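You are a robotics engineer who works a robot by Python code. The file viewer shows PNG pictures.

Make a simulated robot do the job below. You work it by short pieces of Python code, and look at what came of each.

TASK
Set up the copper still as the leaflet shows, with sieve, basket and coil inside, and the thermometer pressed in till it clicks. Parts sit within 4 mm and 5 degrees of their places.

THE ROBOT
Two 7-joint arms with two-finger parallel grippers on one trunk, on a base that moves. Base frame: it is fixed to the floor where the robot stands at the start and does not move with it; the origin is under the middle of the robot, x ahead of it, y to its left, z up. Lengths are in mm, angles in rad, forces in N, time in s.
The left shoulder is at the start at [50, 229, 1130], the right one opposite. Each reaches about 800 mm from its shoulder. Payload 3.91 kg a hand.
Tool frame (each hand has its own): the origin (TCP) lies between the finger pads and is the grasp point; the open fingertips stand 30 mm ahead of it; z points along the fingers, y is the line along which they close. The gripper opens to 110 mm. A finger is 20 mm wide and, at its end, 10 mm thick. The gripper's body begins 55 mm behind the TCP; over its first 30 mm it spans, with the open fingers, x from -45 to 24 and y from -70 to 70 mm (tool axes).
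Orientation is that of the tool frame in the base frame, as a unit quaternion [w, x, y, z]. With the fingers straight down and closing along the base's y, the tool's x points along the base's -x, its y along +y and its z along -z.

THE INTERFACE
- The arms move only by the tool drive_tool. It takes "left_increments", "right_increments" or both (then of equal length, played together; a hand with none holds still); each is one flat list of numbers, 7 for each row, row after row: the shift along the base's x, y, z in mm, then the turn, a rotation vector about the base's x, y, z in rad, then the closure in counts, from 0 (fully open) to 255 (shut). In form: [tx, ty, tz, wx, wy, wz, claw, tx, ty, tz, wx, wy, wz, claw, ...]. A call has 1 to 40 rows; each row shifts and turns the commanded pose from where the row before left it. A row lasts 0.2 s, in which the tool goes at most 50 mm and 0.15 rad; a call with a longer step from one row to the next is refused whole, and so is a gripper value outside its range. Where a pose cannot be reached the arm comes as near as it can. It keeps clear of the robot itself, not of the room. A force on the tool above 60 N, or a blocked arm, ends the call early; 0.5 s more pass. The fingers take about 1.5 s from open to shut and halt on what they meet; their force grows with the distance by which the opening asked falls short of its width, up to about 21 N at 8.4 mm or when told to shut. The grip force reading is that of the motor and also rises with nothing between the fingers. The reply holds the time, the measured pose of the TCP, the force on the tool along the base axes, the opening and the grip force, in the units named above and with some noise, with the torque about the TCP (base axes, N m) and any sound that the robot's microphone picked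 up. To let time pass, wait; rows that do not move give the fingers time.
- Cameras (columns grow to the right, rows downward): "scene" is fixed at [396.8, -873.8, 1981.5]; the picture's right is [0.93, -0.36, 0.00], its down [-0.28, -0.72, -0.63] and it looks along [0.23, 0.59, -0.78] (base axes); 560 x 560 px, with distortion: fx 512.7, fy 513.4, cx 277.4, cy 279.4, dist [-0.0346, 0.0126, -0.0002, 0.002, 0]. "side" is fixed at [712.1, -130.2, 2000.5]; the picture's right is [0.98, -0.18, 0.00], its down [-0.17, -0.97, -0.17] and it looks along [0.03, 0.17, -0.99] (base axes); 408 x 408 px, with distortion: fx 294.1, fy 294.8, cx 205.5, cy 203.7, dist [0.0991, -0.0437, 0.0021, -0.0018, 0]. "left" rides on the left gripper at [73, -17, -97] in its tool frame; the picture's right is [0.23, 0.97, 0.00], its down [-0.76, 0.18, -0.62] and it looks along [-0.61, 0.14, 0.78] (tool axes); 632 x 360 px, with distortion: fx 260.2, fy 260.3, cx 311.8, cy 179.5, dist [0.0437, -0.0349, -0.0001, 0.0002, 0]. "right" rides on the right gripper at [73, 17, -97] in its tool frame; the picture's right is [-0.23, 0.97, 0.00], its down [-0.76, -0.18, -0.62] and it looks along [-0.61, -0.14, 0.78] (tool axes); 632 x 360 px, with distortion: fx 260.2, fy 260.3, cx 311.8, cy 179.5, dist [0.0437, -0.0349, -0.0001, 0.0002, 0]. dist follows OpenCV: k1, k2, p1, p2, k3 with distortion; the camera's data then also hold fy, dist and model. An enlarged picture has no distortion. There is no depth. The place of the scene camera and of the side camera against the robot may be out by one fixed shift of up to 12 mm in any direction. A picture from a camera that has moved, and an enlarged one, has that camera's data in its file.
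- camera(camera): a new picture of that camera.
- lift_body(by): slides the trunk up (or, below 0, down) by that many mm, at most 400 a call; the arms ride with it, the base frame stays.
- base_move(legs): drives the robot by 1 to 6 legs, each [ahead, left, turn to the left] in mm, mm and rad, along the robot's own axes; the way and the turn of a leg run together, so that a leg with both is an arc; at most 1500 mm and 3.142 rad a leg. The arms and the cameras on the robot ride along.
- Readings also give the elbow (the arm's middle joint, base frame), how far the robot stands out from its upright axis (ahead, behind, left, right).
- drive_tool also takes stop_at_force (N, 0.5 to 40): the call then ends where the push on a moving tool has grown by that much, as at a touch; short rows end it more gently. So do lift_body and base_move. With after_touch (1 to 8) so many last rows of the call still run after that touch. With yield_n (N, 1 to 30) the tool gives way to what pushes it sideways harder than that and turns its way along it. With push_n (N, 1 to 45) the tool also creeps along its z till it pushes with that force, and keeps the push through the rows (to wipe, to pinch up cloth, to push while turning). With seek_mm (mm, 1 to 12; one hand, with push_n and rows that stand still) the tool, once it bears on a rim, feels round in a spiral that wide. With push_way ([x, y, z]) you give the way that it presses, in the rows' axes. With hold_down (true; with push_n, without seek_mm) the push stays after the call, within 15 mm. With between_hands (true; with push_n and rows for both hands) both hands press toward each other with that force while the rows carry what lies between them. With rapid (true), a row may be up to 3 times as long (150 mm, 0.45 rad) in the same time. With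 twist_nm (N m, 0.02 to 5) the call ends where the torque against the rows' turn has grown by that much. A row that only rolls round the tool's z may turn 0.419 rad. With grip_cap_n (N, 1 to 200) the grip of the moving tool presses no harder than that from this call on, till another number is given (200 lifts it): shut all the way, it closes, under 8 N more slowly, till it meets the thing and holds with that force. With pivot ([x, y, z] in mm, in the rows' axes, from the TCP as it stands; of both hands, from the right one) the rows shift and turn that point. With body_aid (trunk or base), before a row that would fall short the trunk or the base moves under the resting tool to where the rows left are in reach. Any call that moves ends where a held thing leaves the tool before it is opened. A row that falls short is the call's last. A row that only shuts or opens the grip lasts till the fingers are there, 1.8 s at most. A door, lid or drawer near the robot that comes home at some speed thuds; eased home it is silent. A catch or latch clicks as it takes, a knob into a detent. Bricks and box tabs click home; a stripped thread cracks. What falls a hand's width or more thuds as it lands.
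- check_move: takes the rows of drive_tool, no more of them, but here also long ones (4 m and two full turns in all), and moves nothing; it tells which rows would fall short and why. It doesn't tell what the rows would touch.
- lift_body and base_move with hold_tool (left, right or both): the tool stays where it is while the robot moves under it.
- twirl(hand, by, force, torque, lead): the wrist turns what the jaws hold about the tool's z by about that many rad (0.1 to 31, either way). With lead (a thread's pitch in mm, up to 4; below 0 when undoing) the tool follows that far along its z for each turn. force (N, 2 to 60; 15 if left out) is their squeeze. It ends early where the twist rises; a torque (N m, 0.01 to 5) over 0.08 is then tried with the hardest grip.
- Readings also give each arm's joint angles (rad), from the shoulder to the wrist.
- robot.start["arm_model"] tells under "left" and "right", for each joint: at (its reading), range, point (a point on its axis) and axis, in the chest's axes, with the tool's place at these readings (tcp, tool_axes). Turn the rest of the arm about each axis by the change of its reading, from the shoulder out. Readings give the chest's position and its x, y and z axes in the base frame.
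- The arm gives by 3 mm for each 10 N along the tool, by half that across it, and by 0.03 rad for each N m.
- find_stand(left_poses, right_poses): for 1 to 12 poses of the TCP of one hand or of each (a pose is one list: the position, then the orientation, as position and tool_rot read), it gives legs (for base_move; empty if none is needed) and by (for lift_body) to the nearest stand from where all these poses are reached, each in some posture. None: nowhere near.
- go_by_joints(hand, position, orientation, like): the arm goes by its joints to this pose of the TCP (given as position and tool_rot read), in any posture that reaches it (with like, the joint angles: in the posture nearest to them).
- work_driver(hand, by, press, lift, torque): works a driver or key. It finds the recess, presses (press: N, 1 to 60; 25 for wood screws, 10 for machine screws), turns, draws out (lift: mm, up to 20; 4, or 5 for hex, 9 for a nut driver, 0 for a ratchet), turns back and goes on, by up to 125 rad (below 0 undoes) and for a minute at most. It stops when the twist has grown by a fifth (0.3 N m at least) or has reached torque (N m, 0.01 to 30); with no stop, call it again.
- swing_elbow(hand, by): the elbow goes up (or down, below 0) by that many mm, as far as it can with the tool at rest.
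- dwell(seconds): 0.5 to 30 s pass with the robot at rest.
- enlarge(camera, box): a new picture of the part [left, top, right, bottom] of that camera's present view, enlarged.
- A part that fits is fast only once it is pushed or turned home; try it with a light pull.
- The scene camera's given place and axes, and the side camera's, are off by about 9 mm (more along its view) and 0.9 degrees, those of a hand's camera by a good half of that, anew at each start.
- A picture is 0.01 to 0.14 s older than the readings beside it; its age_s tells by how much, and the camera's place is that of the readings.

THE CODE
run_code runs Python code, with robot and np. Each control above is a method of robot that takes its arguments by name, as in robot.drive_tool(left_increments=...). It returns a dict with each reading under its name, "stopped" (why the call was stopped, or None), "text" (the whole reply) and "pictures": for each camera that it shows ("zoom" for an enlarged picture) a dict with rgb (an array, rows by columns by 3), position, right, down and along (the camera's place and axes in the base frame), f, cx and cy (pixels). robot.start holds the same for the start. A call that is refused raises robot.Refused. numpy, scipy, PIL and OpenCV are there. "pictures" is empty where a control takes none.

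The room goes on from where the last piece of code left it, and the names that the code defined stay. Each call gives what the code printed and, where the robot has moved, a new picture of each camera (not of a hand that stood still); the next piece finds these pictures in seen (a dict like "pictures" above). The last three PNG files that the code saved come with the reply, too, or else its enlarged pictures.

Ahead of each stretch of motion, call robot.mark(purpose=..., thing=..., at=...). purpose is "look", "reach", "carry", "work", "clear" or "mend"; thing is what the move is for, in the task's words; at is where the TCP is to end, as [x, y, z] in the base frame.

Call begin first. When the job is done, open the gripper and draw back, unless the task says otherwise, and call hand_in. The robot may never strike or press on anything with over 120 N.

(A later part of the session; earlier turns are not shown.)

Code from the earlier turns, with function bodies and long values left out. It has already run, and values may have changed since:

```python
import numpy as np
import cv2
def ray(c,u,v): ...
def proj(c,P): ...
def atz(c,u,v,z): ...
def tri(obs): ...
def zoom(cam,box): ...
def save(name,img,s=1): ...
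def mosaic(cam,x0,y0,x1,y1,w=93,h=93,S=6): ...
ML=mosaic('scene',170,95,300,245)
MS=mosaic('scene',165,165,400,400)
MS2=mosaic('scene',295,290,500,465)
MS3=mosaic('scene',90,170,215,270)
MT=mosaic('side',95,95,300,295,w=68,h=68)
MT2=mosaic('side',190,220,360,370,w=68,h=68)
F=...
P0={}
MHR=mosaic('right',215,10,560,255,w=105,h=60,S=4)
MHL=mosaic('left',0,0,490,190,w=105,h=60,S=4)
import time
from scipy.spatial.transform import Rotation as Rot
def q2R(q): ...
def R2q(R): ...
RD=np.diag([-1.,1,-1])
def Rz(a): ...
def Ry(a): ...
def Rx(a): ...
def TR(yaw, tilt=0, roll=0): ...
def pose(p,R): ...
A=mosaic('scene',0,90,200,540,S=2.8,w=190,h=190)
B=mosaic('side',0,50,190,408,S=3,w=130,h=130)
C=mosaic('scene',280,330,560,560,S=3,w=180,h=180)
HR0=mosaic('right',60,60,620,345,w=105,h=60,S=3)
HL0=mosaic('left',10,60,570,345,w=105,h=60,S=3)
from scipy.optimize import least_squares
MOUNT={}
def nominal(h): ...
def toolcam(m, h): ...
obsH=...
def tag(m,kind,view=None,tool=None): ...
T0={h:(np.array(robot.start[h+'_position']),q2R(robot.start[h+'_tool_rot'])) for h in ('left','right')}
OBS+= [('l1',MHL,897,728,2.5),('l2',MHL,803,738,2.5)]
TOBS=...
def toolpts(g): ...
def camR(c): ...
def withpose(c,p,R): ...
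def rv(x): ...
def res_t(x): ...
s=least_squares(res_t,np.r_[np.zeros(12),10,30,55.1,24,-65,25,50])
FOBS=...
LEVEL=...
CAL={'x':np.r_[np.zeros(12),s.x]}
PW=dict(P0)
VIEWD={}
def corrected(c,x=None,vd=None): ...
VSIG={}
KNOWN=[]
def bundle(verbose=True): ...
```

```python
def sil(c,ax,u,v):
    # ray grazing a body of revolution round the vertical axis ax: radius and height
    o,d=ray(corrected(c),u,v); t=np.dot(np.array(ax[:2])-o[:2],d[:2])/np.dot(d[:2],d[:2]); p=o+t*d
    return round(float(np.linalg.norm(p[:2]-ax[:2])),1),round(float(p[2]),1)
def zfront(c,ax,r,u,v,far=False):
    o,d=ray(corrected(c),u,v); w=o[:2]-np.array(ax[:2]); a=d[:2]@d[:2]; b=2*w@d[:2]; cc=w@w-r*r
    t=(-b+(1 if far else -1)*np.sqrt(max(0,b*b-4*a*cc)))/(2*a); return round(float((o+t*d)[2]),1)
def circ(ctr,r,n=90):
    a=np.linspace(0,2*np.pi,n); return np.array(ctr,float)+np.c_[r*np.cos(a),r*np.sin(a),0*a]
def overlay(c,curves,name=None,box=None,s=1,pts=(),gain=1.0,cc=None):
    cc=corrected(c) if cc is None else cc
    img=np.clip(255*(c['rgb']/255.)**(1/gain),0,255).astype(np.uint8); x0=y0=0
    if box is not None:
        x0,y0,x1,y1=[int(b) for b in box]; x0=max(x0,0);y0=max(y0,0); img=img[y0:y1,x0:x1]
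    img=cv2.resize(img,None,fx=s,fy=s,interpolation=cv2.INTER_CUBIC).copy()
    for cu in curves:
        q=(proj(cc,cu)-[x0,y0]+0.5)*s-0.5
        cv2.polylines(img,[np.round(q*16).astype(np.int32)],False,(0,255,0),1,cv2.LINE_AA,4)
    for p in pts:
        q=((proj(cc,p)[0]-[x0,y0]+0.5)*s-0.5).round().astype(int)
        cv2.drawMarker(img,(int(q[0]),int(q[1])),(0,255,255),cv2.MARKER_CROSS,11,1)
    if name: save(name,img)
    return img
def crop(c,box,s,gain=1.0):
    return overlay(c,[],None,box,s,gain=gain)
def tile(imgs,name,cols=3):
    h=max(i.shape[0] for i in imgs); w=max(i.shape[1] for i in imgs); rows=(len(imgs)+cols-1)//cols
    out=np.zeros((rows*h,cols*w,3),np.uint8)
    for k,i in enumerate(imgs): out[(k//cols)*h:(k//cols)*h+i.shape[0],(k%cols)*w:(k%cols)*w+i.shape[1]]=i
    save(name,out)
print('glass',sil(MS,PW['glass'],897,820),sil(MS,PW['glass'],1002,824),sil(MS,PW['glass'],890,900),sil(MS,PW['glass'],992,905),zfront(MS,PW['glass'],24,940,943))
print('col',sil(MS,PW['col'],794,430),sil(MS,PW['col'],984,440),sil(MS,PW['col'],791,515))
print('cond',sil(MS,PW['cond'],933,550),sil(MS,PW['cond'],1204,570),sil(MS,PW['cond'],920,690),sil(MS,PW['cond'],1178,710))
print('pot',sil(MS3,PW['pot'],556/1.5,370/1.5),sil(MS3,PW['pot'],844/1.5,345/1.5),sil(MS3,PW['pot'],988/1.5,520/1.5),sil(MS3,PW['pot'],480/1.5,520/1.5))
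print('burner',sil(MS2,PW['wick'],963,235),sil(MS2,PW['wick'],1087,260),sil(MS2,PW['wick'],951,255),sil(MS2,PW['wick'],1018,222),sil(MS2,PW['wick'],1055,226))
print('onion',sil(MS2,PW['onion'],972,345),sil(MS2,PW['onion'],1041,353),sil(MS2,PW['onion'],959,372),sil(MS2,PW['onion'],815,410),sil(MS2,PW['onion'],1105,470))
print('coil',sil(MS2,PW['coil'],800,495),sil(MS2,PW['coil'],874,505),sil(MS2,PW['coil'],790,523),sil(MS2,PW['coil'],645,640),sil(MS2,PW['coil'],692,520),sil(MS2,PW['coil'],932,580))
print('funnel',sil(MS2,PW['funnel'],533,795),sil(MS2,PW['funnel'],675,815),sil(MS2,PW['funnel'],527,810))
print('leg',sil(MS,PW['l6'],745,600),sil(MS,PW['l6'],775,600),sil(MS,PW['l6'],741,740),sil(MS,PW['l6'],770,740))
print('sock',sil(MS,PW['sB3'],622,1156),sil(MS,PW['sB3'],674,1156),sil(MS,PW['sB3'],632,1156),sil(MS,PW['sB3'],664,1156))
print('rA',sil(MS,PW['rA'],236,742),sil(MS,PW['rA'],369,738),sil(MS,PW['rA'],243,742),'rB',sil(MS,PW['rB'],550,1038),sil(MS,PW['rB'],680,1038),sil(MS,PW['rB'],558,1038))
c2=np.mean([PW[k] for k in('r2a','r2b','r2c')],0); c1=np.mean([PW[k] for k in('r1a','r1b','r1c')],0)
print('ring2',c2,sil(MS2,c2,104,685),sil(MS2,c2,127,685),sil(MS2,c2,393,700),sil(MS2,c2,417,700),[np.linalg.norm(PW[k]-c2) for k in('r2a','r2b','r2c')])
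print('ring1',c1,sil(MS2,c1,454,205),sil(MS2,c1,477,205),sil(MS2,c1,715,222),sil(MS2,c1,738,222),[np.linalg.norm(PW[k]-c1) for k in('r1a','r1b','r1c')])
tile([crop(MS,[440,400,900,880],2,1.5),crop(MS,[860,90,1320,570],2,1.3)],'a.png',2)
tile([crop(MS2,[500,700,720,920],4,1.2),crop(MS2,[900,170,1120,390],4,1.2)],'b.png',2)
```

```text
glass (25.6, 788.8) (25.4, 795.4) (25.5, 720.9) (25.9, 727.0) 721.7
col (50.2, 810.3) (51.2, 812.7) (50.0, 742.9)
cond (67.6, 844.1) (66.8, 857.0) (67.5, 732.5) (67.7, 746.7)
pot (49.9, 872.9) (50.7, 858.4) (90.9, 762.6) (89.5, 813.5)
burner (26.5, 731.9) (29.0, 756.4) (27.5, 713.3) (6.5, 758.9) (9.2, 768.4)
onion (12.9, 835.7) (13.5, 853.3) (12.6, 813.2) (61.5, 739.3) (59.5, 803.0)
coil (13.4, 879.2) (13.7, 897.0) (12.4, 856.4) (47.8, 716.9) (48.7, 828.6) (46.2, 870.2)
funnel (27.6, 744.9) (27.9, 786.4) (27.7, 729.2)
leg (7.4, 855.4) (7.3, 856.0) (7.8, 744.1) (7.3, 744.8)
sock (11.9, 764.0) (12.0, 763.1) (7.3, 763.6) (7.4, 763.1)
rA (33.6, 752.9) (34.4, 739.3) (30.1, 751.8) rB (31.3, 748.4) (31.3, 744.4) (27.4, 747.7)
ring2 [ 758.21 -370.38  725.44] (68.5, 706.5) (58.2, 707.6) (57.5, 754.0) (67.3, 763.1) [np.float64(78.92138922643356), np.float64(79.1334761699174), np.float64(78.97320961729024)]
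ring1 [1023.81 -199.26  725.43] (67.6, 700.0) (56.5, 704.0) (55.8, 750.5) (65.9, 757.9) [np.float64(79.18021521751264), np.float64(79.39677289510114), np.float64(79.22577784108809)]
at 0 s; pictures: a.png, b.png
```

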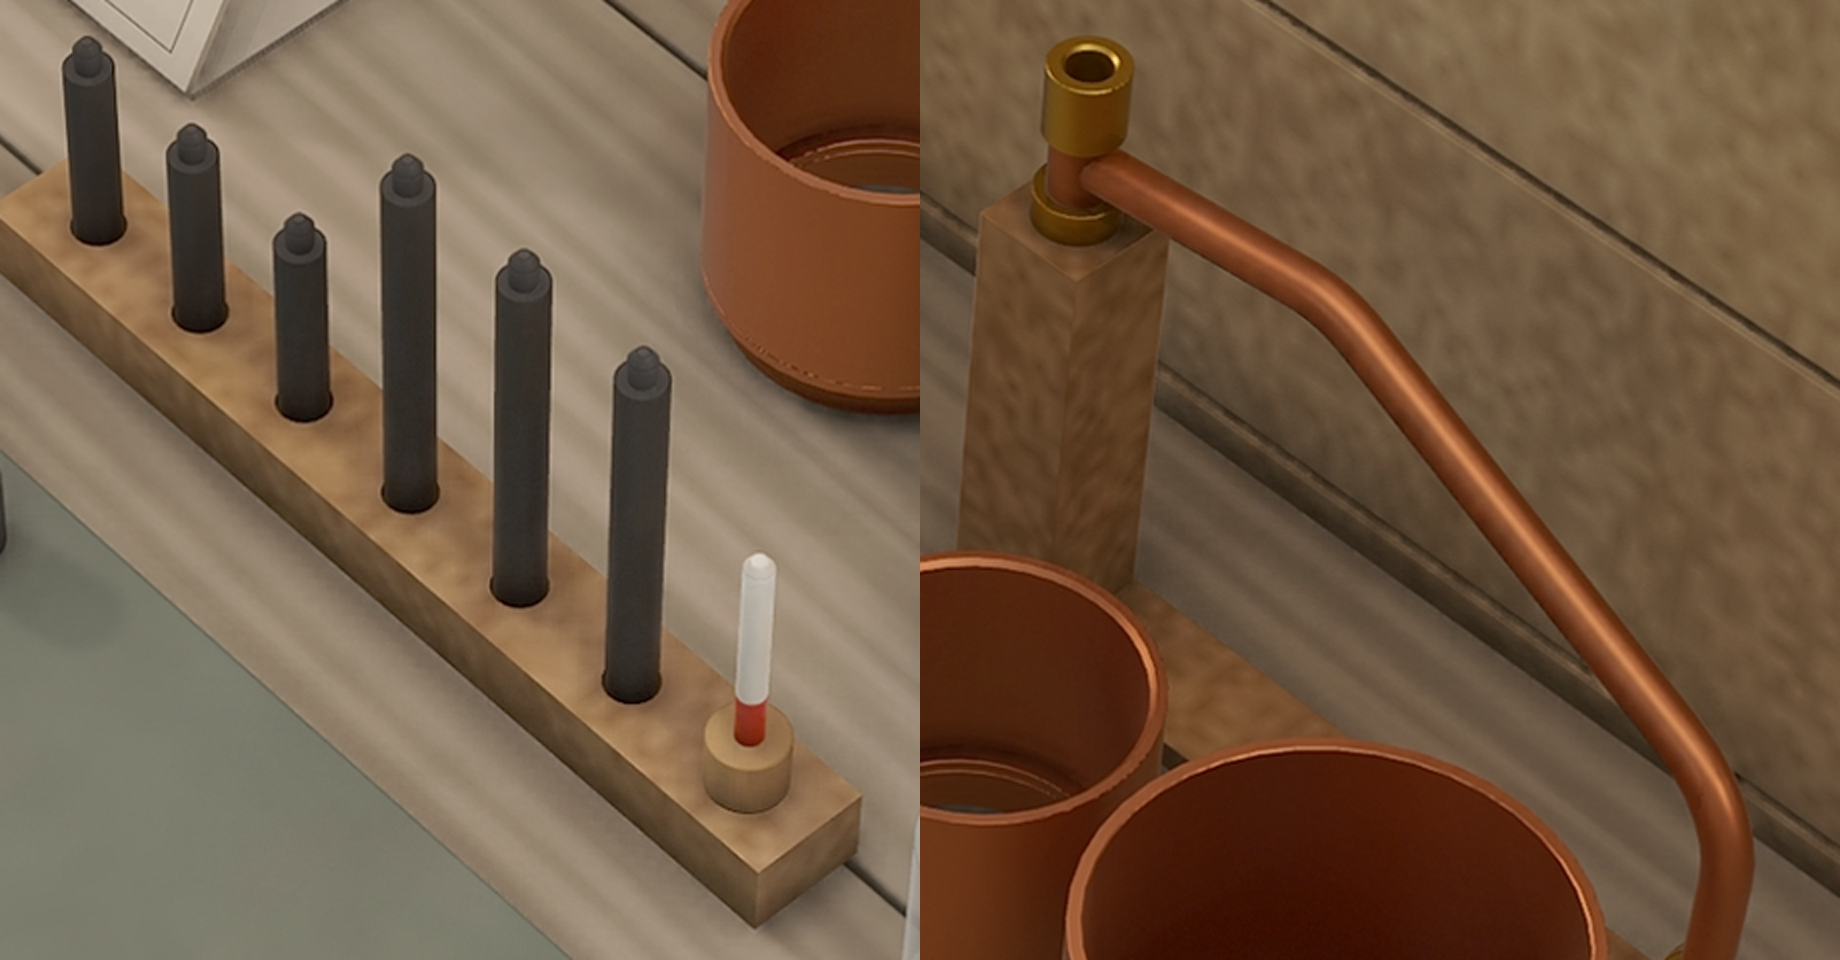

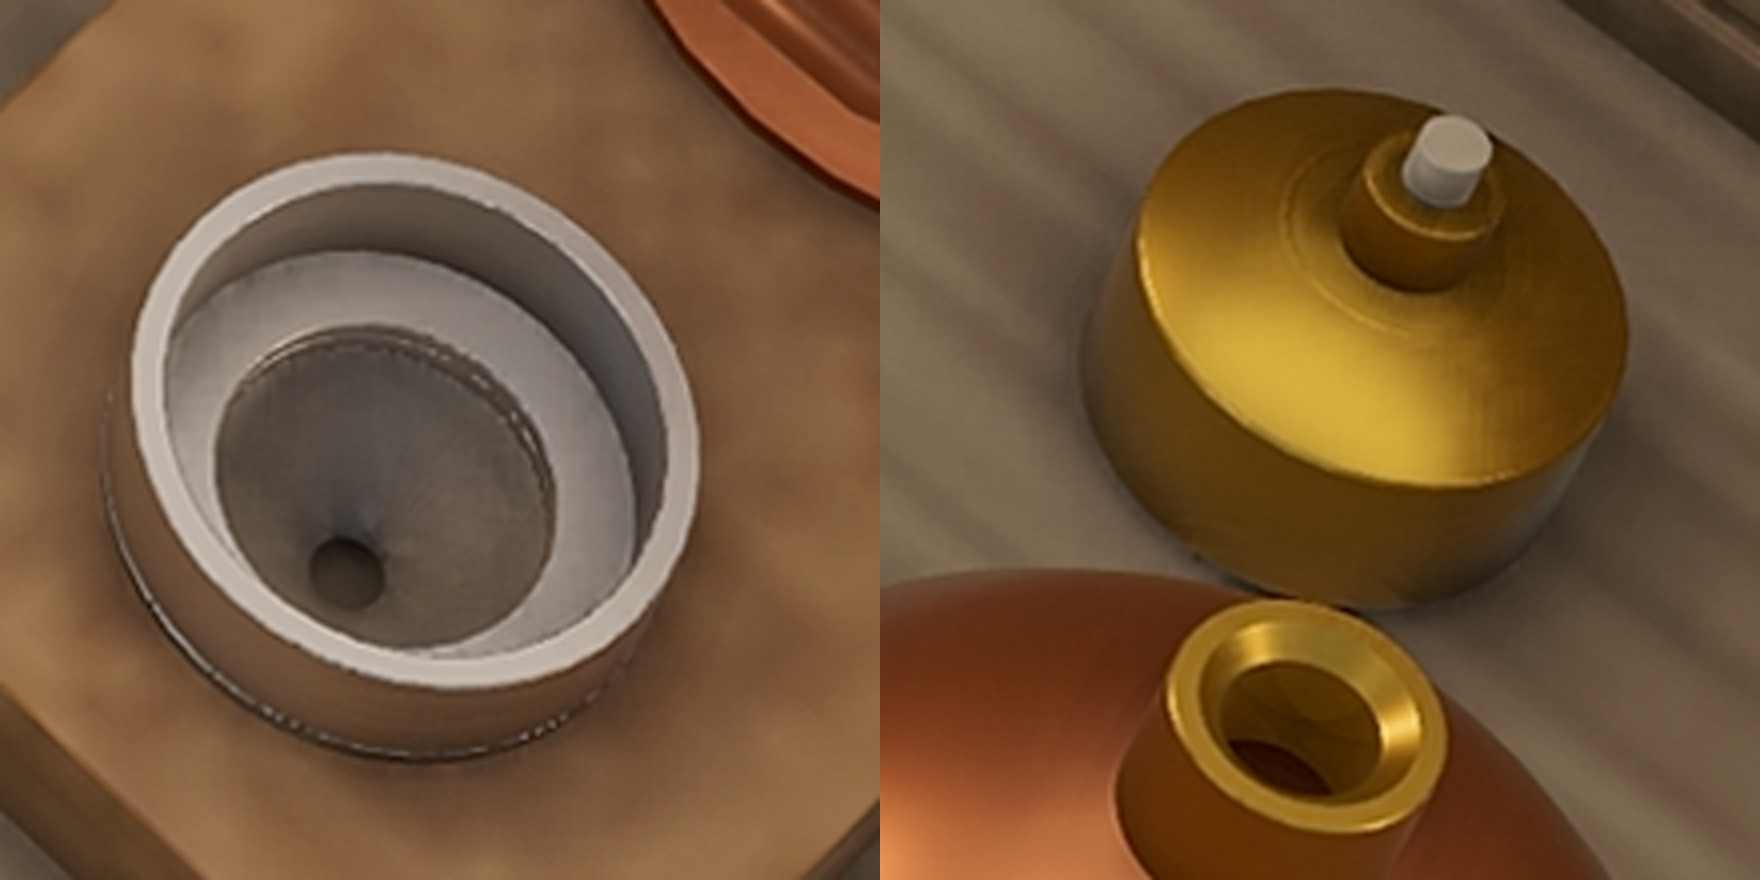

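```python
cA=np.mean([PW[k] for k in('sA1','sA2','sA3')],0); cB=np.mean([PW[k] for k in('sB1','sB2','sB3')],0)
U=(cB-cA); U[2]=0; U/=np.linalg.norm(U); V=np.array([-U[1],U[0],0]); H=np.degrees(np.arctan2(V[1],V[0])); print(U,V,H)
def W(u,v,z): return U*u+V*v+np.array([0,0,z])
def uv(p): return np.array([np.dot(p,U),np.dot(p,V),p[2]])
for n in PW: print(n,uv(PW[n]))
for m in (A,C): tag(m,'scene')
tag(B,'side')
print('edge',uv(atz(corrected(C),285,585,720)),uv(atz(corrected(A),252,373,720)),uv(atz(corrected(MT),60,560,720)),uv(atz(corrected(C),745,85,720)))
print('chest',tri([(corrected(A),150,570),(corrected(B),101,590)]))
print('knee',tri([(corrected(A),375,975),(corrected(B),330,690)]))
print('tableleg',uv(atz(corrected(HR0),470,165,0)))
def fs(nm,left=None,right=None):
    kw={}
    if left: kw['left_poses']=[pose(*x) for x in left]
    if right: kw['right_poses']=[pose(*x) for x in right]
    r=robot.find_stand(**kw); L=r['legs']
    if L is None: print(nm,None); return
    p=np.zeros(3) if not L else np.array([L[0][0],L[0][1],0]); print(nm,L,r['by'],uv(p))
for t in (0,15,30,45):
    fs('pipe%d'%t,left=[(W(190,1001,895),TR(H,t,90))])
    fs('pipeR%d'%t,right=[(W(190,1001,895),TR(H,t,90))])
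    fs('burn%d'%t,right=[(W(713,1000,755),TR(H,t))])
for v in (850,880,910,940,970):
    fs('v%d'%v,right=[(W(400,v,800),TR(H))])
```

```text
[ 0.36 -0.93  0.  ] [0.93 0.36 0.  ] 21.0904447721268
sA1 [ 30.18 526.48 763.59]
sA2 [ 98.95 644.17 763.56]
sA3 [166.07 526.12 763.58]
sB1 [274.79 526.52 763.59]
sB2 [342.58 643.97 763.5 ]
sB3 [410.93 526.27 763.55]
rA [ 97.55 565.68 744.56]
rB [343.42 565.28 744.56]
scrL [-21.32 565.58 730.22]
scrR [462.89 564.62 730.18]
pc1 [ -8.73 672.53 736.67]
pc2 [449.46 672.07 736.62]
pc3 [449.67 469.44 736.68]
l1 [ 41.54 740.05 817.24]
l2 [ 84.38 739.95 817.23]
l3 [126.82 739.84 817.23]
l4 [169.69 740.29 872.71]
l5 [212.65 740.17 872.71]
l6 [255.78 740.24 872.71]
th [298.89 739.92 832.88]
glass [382.91 749.71 791.15]
col [188.17 898.52 810.69]
cond [334.11 878.37 845.75]
armtop [ 117.88 1001.42  922.1 ]
r1a [482.65 917.18 725.43]
r1b [619.52 928.83 725.43]
r1c [560.79 804.57 725.43]
r2a [550.12 613.73 725.44]
r2b [687.04 613.53 725.43]
r2c [618.04 495.17 725.44]
wick [ 712.94 1009.14  778.65]
onion [759.32 881.85 844.72]
coil [762.68 739.95 888.23]
funnel [762.51 626.95 765.87]
pot [-178.21  600.97  864.66]
edge [881.61 421.39 720.  ] [-450.29  427.48  720.  ] [-104.42  386.45  720.  ] [ 883.83 1081.73  720.  ]
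chest (array([ 165.47,   -5.02, 1045.49]), [3.3, 3.3])
knee (array([ 212.68, -166.57,  507.64]), [10.8, 10.8])
tableleg [795.6  468.79   0.  ]
pipe0 [[300.0, -150.0, 0.0], [0.0, 0.0, -1.047]] -100.0 [247.9  225.93   0.  ]
pipeR0 None
burn0 None
pipe15 [[300.0, -150.0, 0.0], [0.0, 0.0, -1.047]] -100.0 [247.9  225.93   0.  ]
pipeR15 [[225.0, -75.0, 0.0], [0.0, 0.0, 1.571]] -100.0 [150.94 182.94   0.  ]
burn15 [[375.0, -375.0, 0.0], [0.0, 0.0, 1.047]] -200.0 [484.82 214.94   0.  ]
pipe30 [[225.0, 0.0, 0.0], [0.0, 0.0, -1.047]] -100.0 [ 80.96 209.93   0.  ]
pipeR30 [[225.0, -75.0, 0.0], [0.0, 0.0, 1.571]] -100.0 [150.94 182.94   0.  ]
burn30 [[375.0, -375.0, 0.0], [0.0, 0.0, 1.047]] -200.0 [484.82 214.94   0.  ]
pipe45 [[300.0, -150.0, 0.0], [0.0, 0.0, -0.262]] -200.0 [247.9  225.93   0.  ]
pipeR45 [[225.0, 0.0, 0.0], [0.0, 0.0, 1.047]] -200.0 [ 80.96 209.93   0.  ]
burn45 [[375.0, -375.0, 0.0], [0.0, 0.0, 1.047]] -200.0 [484.82 214.94   0.  ]
v850 [[225.0, 0.0, 0.0], [0.0, 0.0, 1.047]] -200.0 [ 80.96 209.93   0.  ]
v880 [[225.0, 0.0, 0.0], [0.0, 0.0, 1.047]] -200.0 [ 80.96 209.93   0.  ]
v910 [[300.0, -225.0, 0.0], [0.0, 0.0, 1.571]] -100.0 [317.88 198.94   0.  ]
v940 [[300.0, -225.0, 0.0], [0.0, 0.0, 1.571]] -100.0 [317.88 198.94   0.  ]
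v970 [[300.0, -225.0, 0.0], [0.0, 0.0, 1.571]] -100.0 [317.88 198.94   0.  ]
at 0 s; pictures: scene, side
```

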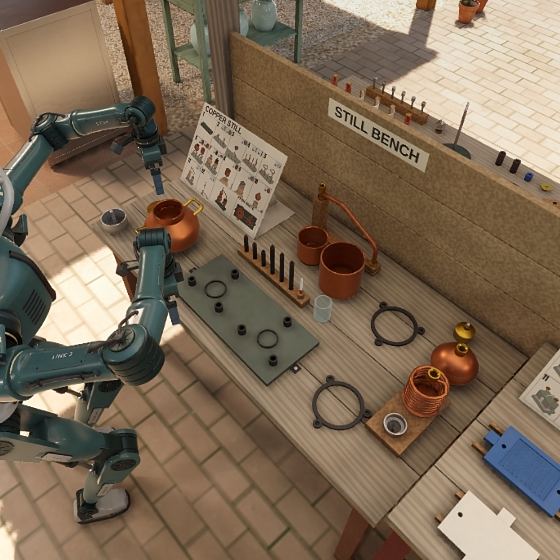

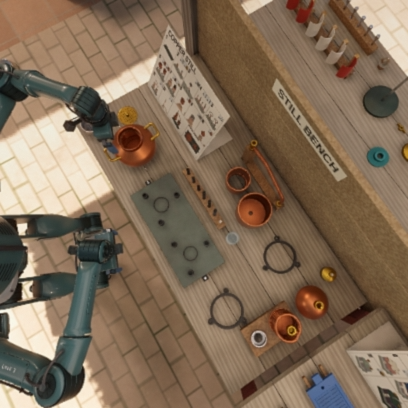

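```python
def aty(c,u,v,y):
    o,d=ray(c,u,v); return o+d*(y-o[1])/d[1]
cA_=corrected(A); cB_=corrected(B)
print('thigh outer y',[atz(cB_,60,755,z) for z in (600,700,800)],[atz(cB_,60,492,z) for z in (600,700,800)])
for y in (-150,-170): print(y,'hip',aty(cA_,3,1005,y),'knee',aty(cA_,335,1055,y),'ankle',aty(cA_,235,1190,y),'thightop',aty(cA_,155,915,y))
print('knee front',[atz(cB_,332,690,z) for z in (400,450,500)])
AM=robot.start['arm_model']
def fk(h,q,full=False):
    m=AM[h]; R=np.eye(3); t=np.zeros(3); pts=[];axs=[]
    for i in range(7):
        a=np.array(m['axis'][i]); a/=np.linalg.norm(a); p=np.array(m['point'][i])
        pts.append(R@p+t); axs.append(R@a)
        Ri=rv(a*(q[i]-m['at'][i])); t=t+R@(p-Ri@p); R=R@Ri
    P=R@np.array(m['tcp'])+t; Rt=R@np.array(m['tool_axes']).T
    return (P,Rt,np.array(pts),np.array(axs)) if full else (P,Rt)
def ik(h,p,R,q0,iters=60):
    rg=np.array(AM[h]['range']); q=np.array(q0,float)
    for it in range(iters):
        P,Rt,pts,axs=fk(h,q,True)
        e=np.r_[(p-P)/300,Rot.from_matrix(R@Rt.T).as_rotvec()]
        if np.linalg.norm(e)<2e-4: break
        J=np.vstack([np.cross(axs,P-pts).T/300,axs.T]); w=np.ones(7)
        for _ in range(3):
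            Jw=J*w; dq=w*(Jw.T@np.linalg.solve(Jw@Jw.T+1e-3*np.eye(6),e))
            dq*=min(1,0.4/np.abs(dq).max())
            bad=((q+dq<rg[:,0]+0.01)&(dq<0))|((q+dq>rg[:,1]-0.01)&(dq>0))
            if not (bad&(w>0)).any(): break
            w[bad]=0
        q=np.clip(q+dq,rg[:,0]+0.01,rg[:,1]-0.01)
    return q,np.linalg.norm(e[:3])*300,np.linalg.norm(e[3:])
def stand(u,v,hd,z): return (W(u,v,z),Rz(np.radians(H+hd)))
def sim(h,st,seq,q=None,pr=True):
    c,Rc=st; q=np.array(AM[h]['at']) if q is None else np.array(q)
    for nm,p,R in seq:
        P0_,R0_=fk(h,q); p1=Rc.T@(p-c); R1=Rc.T@R; w=Rot.from_matrix(R1@R0_.T).as_rotvec(); worst=0
        for s_ in np.linspace(0,1,12)[1:]:
            q,e,er=ik(h,P0_+(p1-P0_)*s_,rv(w*s_)@R0_,q); worst=max(worst,e)
        pts=fk(h,q,True)[2]
        if pr: print(f'{nm:8s} err {e:.1f} {er:.3f} way {worst:.0f} q',q,'elbow',uv(Rc@pts[3]+c).round(),'d',round(np.linalg.norm(pts[5]-pts[1])))
    return q
print('S1')
S1=stand(470,215,42,1030)
q=sim('right',S1,[('over',W(713,1000,880),TR(H,12)),('burner',W(713,1005,760),TR(H,12)),('up',W(650,930,900),TR(H+10,12)),('A',W(98,566,780),TR(H+60,12)),('glass',W(383,750,790),TR(H+30)),('B',W(343,566,806),TR(H+42)),('funnel',W(762,627,778),TR(H)),('B',W(343,566,840),TR(H+42))])
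```

```text
thigh outer y [array([-166.8 , -187.75,  600.  ]), array([-104.31, -183.79,  700.  ]), array([ -41.83, -179.82,  800.  ])] [array([-134.08,  220.43,  600.  ]), array([-73.91, 195.46, 700.  ]), array([-13.75, 170.48, 800.  ])]
-150 hip [-104.32 -150.    684.63] knee [ 116.83 -150.    320.13] ankle [ -82.55 -150.     26.69] thightop [  55.94 -150.    753.94]
-170 hip [ -90.7  -170.    720.75] knee [ 124.37 -170.    366.25] ankle [ -69.53 -170.     80.87] thightop [  65.15 -170.    788.16]
knee front [array([ 191.6 , -173.71,  400.  ]), array([ 207.83, -172.41,  450.  ]), array([ 224.07, -171.11,  500.  ])]
S1
over     err 0.0 0.000 way 0 q [ 1.98  1.35 -2.01  0.9  -1.54  1.39 -2.87] elbow [ 774.  666. 1056.] d 566
burner   err 0.0 0.000 way 0 q [ 1.64  1.28 -2.07  0.81 -1.3   1.07 -2.92] elbow [ 754.  679. 1028.] d 576
up       err 0.0 0.000 way 0 q [ 2.07  1.51 -1.93  1.4  -1.66  1.53 -2.7 ] elbow [ 813.  638. 1041.] d 491
A        err 0.0 0.000 way 0 q [ 1.64  0.09 -1.88  1.36 -1.61  1.17 -2.15] elbow [ 406.  642. 1047.] d 499
glass    err 0.0 0.000 way 0 q [ 1.78  0.99 -2.01  1.79 -1.51  1.29 -2.17] elbow [ 670.  708. 1061.] d 414
B        err 0.0 0.000 way 0 q [ 1.81  0.74 -1.95  2.21 -1.56  1.29 -1.71] elbow [ 592.  712. 1079.] d 311
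funnel   err 0.1 0.000 way 23 q [ 1.87  2.53 -1.88  2.33 -1.84  1.64 -2.58] elbow [904. 363. 952.] d 278
B        err 0.0 0.000 way 22 q [ 2.17  0.63 -2.23  2.21 -1.32  1.09 -1.78] elbow [ 584.  684. 1166.] d 309
at 0 s; pictures: none, as the robot has not moved
```

```python
ST=dict(robot.start); CMD={h:[np.array(ST[h+'_position'],float),RD.copy(),0.0] for h in('left','right')}
LOG=[]
def upd(r):
    for k,v in r.items():
        if k not in('pictures',): ST[k]=v
    LOG.append({k:v for k,v in r.items() if k!='pictures'})
    return r
def meas(h): return np.array(ST[h+'_position'],float),q2R(ST[h+'_tool_rot'])
def sync(h=None):
    for k in ([h] if h else ['left','right']): CMD[k][0],CMD[k][1]=meas(k)
def rep(h):
    p,R=meas(h); f=np.array(ST[h+'_contact_force']); t=np.array(ST[h+'_ft_torque'])
    print(h,'t',ST['time_s'],'uvz',uv(p).round(1),'d_cmd',uv(p-CMD[h][0]).round(1),'rot',np.degrees(uv(Rot.from_matrix(R@CMD[h][1].T).as_rotvec())).round(2),'F',uv(f).round(1),'T',uv(t).round(2),'gap',ST[h+'_finger_gap'],'grip',ST[h+'_gripper_force'],'stop',ST['stopped'])
    ex=[l for l in ST['text'].split('\n') if not any(l.startswith(a) for a in('time_s','left_','right_','trunk travel','robot x','stands out','chest '))]
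    if ex: print('   ',' | '.join(ex))
def body():
    x,y,t=ST['robot x, y, heading']; print('base uv',uv(np.array([x,y,0]))[:2].round(1),'hd',round(np.degrees(t)-H,1),'chest z',ST['chest position'][2],'elbows',uv(np.array(ST['left_elbow'])).round(),uv(np.array(ST['right_elbow'])).round(),'qL',ST['left_joint angles'],'qR',ST['right_joint angles'])
def leg_to(u,v,hd):
    x,y,t=ST['robot x, y, heading']; d=Rz(-t)@(W(u,v,0)-np.array([x,y,0])); th=np.radians(H+hd)-t
    d=Rz(-th/2)@d*((th/2)/np.sin(th/2) if abs(th)>1e-6 else 1)
    return [float(d[0]),float(d[1]),float(th)]
print('leaflet corner',uv(atz(corrected(MS),536,447,720)),uv(atz(corrected(MS),780,290,720)),uv(tri([(corrected(ML),1064/1.5,555/1.5),(corrected(MT),809,132)])[0]))
L=leg_to(485,215,42); print(L)
robot.mark(purpose='reach',thing='burner',at=[float(x) for x in W(713,1009,761)])
r=upd(robot.base_move(legs=[L])); print(r['text']); body(); sync()
```

```text
leaflet corner [  1.49 806.29 720.  ] [  1.4  998.74 720.  ] [  3.19 957.64 991.7 ]
[129.04908466403708, -544.995866643819, 1.1021359878212562]
time_s: 8.8
left_position: [312.5, 211.1, 1076.4]
left_tool_rot: [0.0, -0.479, 0.878, 0.0]
left_contact_force: [-0.2, -0.6, 0.4]
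left_ft_torque: [-0.02, 0.02, 0.02]
left_finger_gap: 110.2
left_gripper_force: 0.0
left_joint angles: [1.737, 0.979, -1.37, 1.6, -1.463, 1.904, -2.492]
left_elbow: [53.4, 91.4, 1166.8]
right_position: [600.5, -45.7, 998.8]
right_tool_rot: [0.0, -0.479, 0.878, 0.001]
right_contact_force: [-0.7, 0.1, -1.1]
right_ft_torque: [-0.01, -0.02, 0.01]
right_finger_gap: 110.3
right_gripper_force: 0.1
right_joint angles: [1.923, 0.445, -1.794, 1.829, -1.279, 1.431, -1.813]
right_elbow: [790.0, -275.1, 1225.4]
trunk travel left (down, up): [-350.0, 153.0]
robot x, y, heading: [329.5, -356.2, 1.001]
stands out: [521.0, 295.0, 541.0, 406.0]
chest position: [325.7, -360.4, 1130.8]
chest axes: [[0.5409, 0.8411, 0.0], [-0.8411, 0.5409, 0.0], [0.0, 0.0, 1.0]]
stops so far: 1
stopped in leg 1: the robot was blocked (the scanner: something stands in the base's way); the commanded pose is now the measured one
base uv [450.9 179.3] hd 36.3 chest z 1130.8 elbows [ -66.   83. 1167.] [ 541.  638. 1225.] qL [1.737, 0.979, -1.37, 1.6, -1.463, 1.904, -2.492] qR [1.923, 0.445, -1.794, 1.829, -1.279, 1.431, -1.813]
at 9 s; pictures: scene, right, left, side
```

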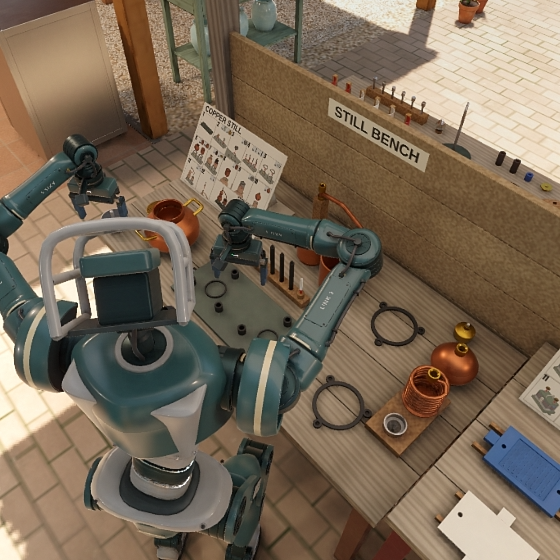

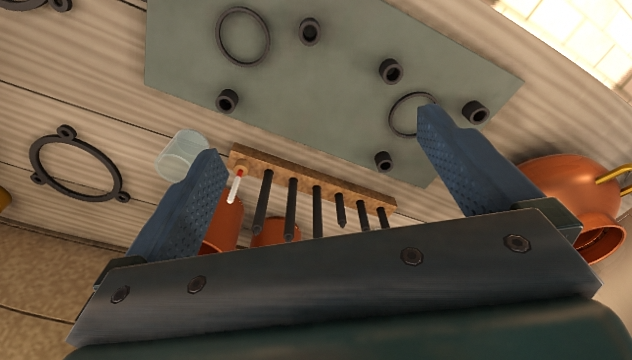

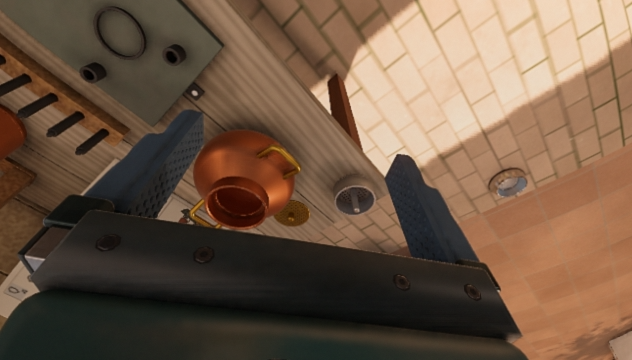

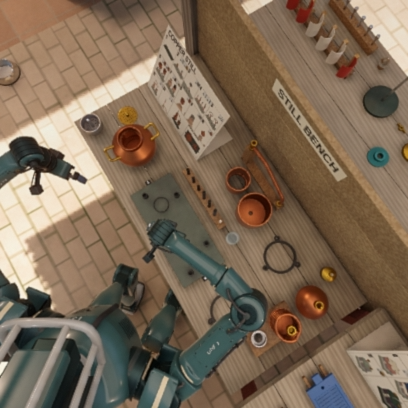

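```python
NV=[0]
def handshot(h,box=None,S=4,center=None,half=(60,50)):
    # mosaic of the hand camera, tagged with the present tool pose
    NV[0]+=1
    view=h[0].upper()+str(ST['time_s'])
    if center is not None:
        c=robot.camera(camera=h)['pictures'][h]; tag(c,h,view,meas(h))
        q=proj(corrected(c),center); lo=q.min(0); hi=q.max(0)
        box=[lo[0]-half[0],lo[1]-half[1],hi[0]+half[0],hi[1]+half[1]]
    if box is None: box=[0,0,632,300]
    box=[int(max(0,box[0])),int(max(0,box[1])),int(min(632,box[2])),int(min(360,box[3]))]
    k=6/max(S,3)
    w,hh=int(105*k),int(60*k)
    if box[2]-box[0]<w: box[0]=max(0,min(box[0],632-w)); box[2]=box[0]+w
    if box[3]-box[1]<hh: box[1]=max(0,min(box[1],360-hh)); box[3]=box[1]+hh
    m=mosaic(h,*box,w=w,h=hh,S=S); return tag(m,h,view,meas(h))
def fixshot(cam,center=None,half=(40,40),box=None,S=6):
    if center is not None:
        c=tag(dict(robot.start['pictures'][cam]),cam); q=proj(corrected(c),center); lo=q.min(0); hi=q.max(0)
        box=[lo[0]-half[0],lo[1]-half[1],hi[0]+half[0],hi[1]+half[1]]
    N=560 if cam=='scene' else 408; w=int(N/S)
    box=[int(max(0,box[0])),int(max(0,box[1])),int(min(N,box[2])),int(min(N,box[3]))]
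    for a in (0,1):
        if box[a+2]-box[a]<w:
            mid=(box[a]+box[a+2])//2; box[a]=max(0,min(mid-w//2,N-w)); box[a+2]=box[a]+w
    return tag(mosaic(cam,*box,w=w,h=w,S=S),cam)
R1=handshot('right',[10,0,530,260],S=3.5)
overlay(R1,[],'a.png',pts=[PW[n] for n in PW])
L1=handshot('left',[0,0,400,240],S=4)
overlay(L1,[],'b.png',pts=[PW[n] for n in PW])
T3=fixshot('side',box=[60,90,260,408],S=4)
overlay(T3,[[W(-400,422,720),W(880,422,720)]],'c.png')
for h in ('left','right'):
    c=seen[h]; pt,Rt=meas(h); print(h,Rt.T@(c['position']-pt))
```

```text
left [ 72.85 -16.33 -95.7 ]
right [ 72.59  18.32 -98.24]
at 9 s; pictures: a.png, b.png, c.png
```

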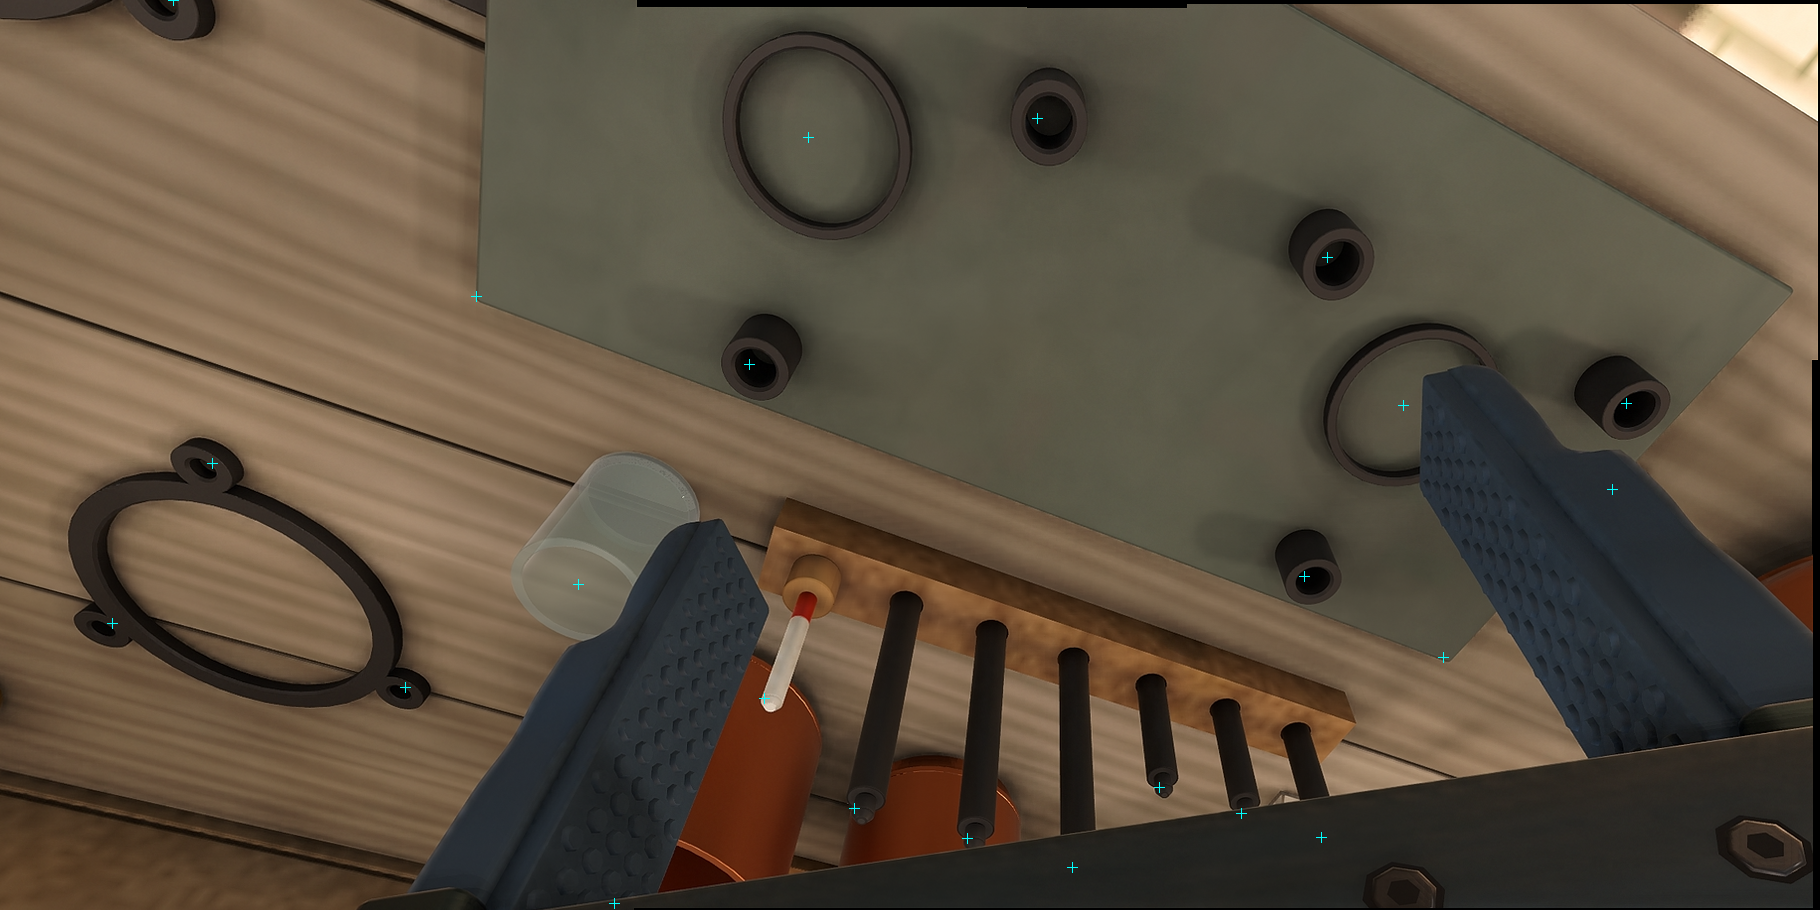

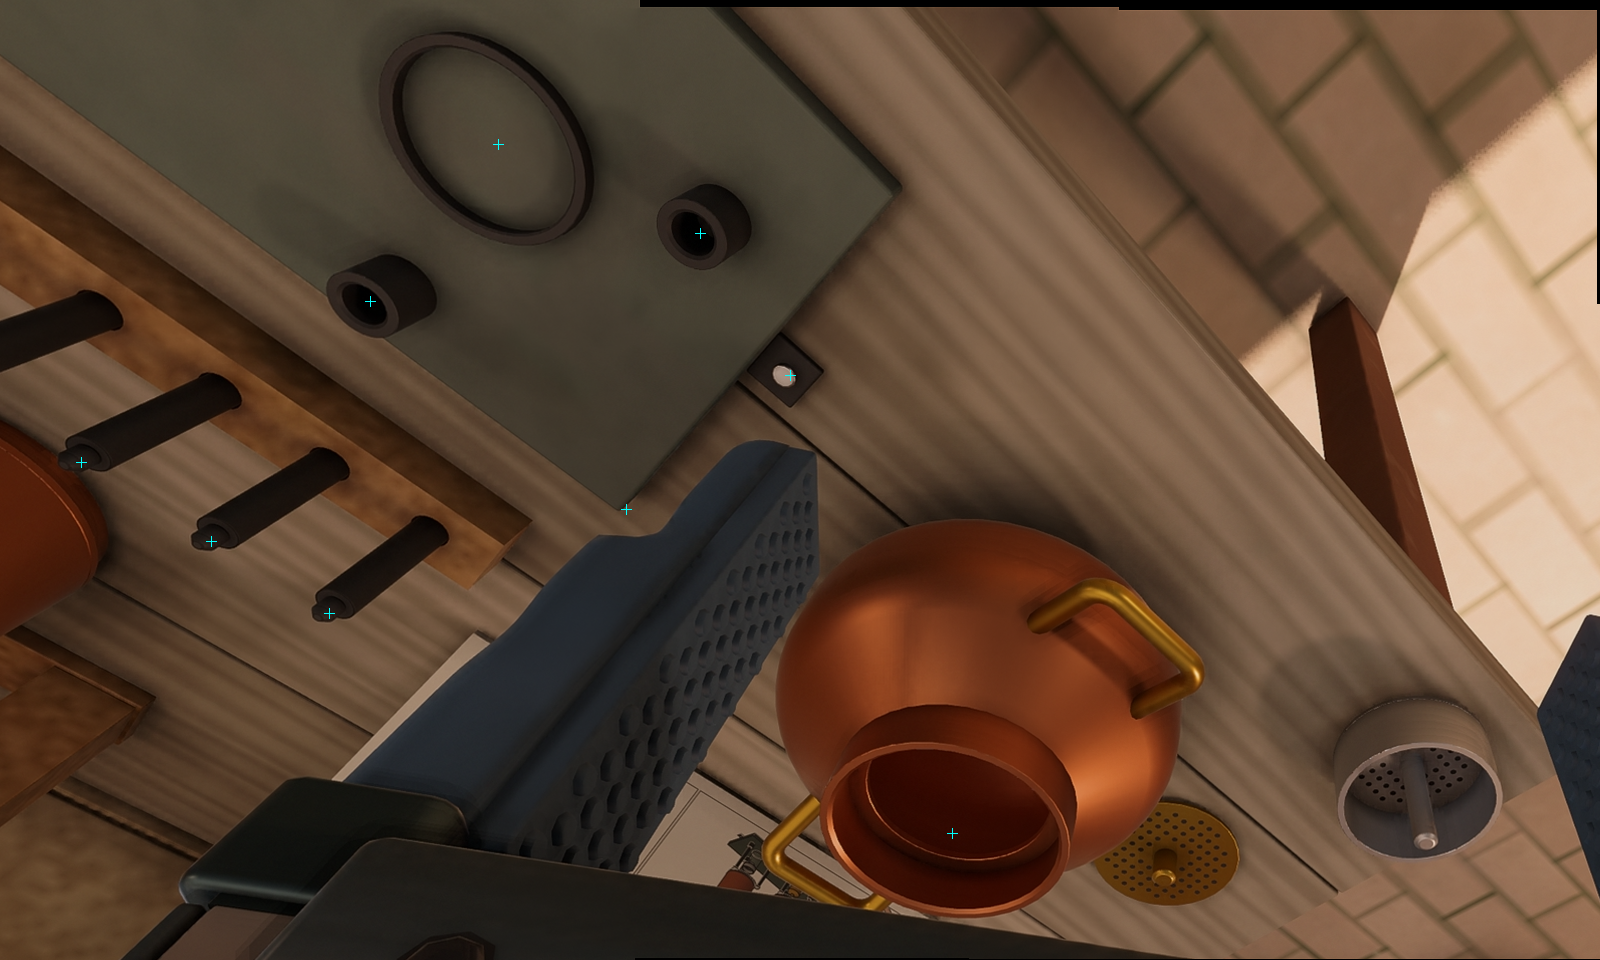

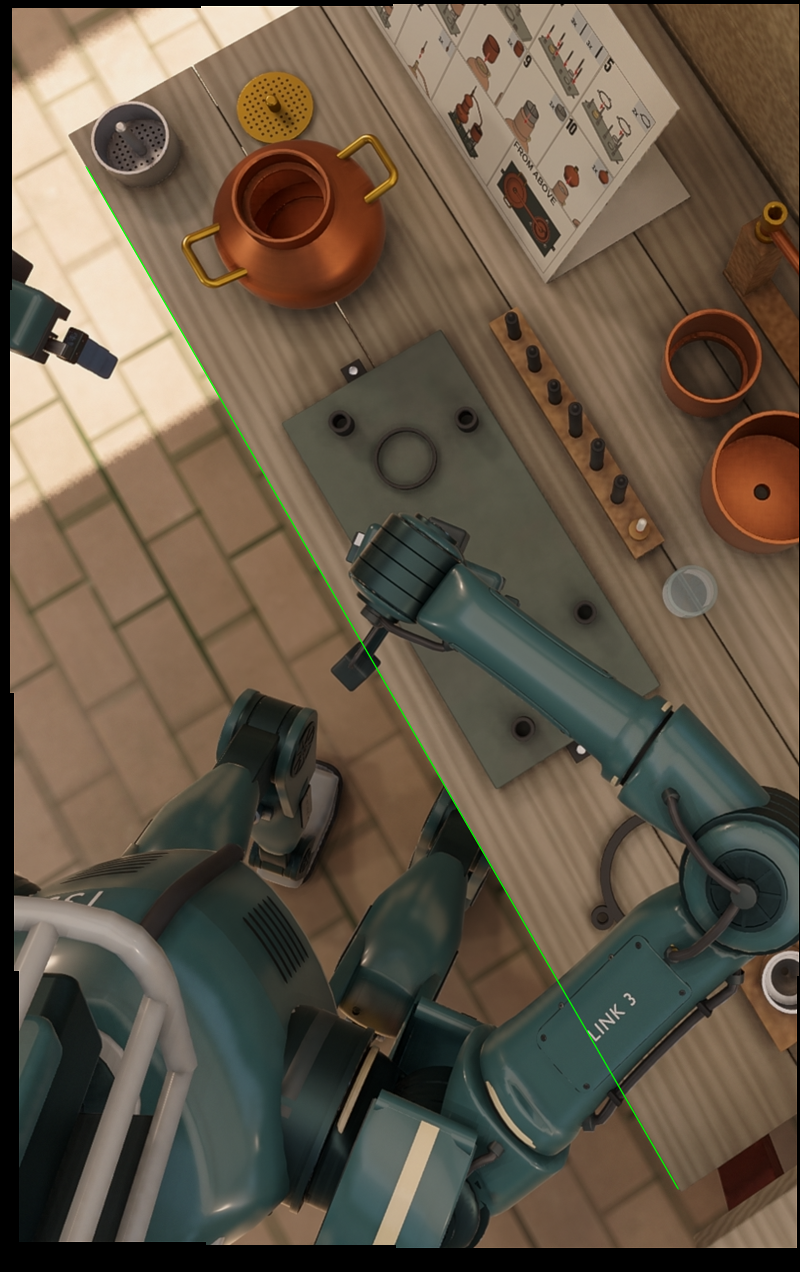

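```python
def fs(nm,left=None,right=None,pr=True):
    kw={}
    if left: kw['left_poses']=[pose(*x) for x in left]
    if right: kw['right_poses']=[pose(*x) for x in right]
    r=robot.find_stand(**kw); L=r['legs']
    if L is None:
        if pr: print(nm,None)
        return None
    x,y,t=ST['robot x, y, heading']; p=np.array([x,y,0.])
    for a,l,th in L:
        p=p+Rz(t)@np.array([a,l,0]); t+=th
    out=(round(uv(p)[0]),round(uv(p)[1]),round(np.degrees(t)-H),round(ST['chest position'][2]+r['by']))
    if pr: print(nm,out,L)
    return out
t0=time.time()
for t in (0,10,20,30): fs('burn%d'%t,right=[(W(713,1003,762),TR(H-12,t))])
for z in (780,1000,1250):
    for v in (780,820,860,900):
        fs(f'both z{z} v{v}',right=[(W(480,v,z),TR(H))],left=[(W(20,v,z),TR(H))])
print(time.time()-t0)
print('knee',[uv(atz(corrected(T3),447,788,z)) for z in (400,450,500)],[uv(atz(corrected(T3),250,690,z)) for z in (400,450,500)])
```

```text
burn0 None
burn10 (511, 224, 51, 831) [[0.0, -75.0, 0.0], [0.0, 0.0, 0.262]]
burn20 (511, 224, 51, 831) [[0.0, -75.0, 0.0], [0.0, 0.0, 0.262]]
burn30 (511, 224, 51, 831) [[0.0, -75.0, 0.0], [0.0, 0.0, 0.262]]
both z780 v780 (197, 272, 6, 931) [[225.0, 150.0, 0.0], [0.0, 0.0, -0.524]]
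both z780 v820 (197, 272, 6, 931) [[225.0, 150.0, 0.0], [0.0, 0.0, -0.524]]
both z780 v860 (197, 272, 6, 931) [[225.0, 150.0, 0.0], [0.0, 0.0, -0.524]]
both z780 v900 None
both z1000 v780 (302, 256, 6, 1031) [[150.0, 75.0, 0.0], [0.0, 0.0, -0.524]]
both z1000 v820 (302, 256, 6, 1031) [[150.0, 75.0, 0.0], [0.0, 0.0, -0.524]]
both z1000 v860 None
both z1000 v900 None
both z1250 v780 None
both z1250 v820 None
both z1250 v860 None
both z1250 v900 None
6.909813404083252
knee [array([432.93, 374.43, 400.  ]), array([431.29, 382.03, 450.  ]), array([429.65, 389.63, 500.  ])] [array([184.15, 214.18, 400.  ]), array([190.24, 226.76, 450.  ]), array([196.32, 239.33, 500.  ])]
at 9 s; pictures: scene, side
```

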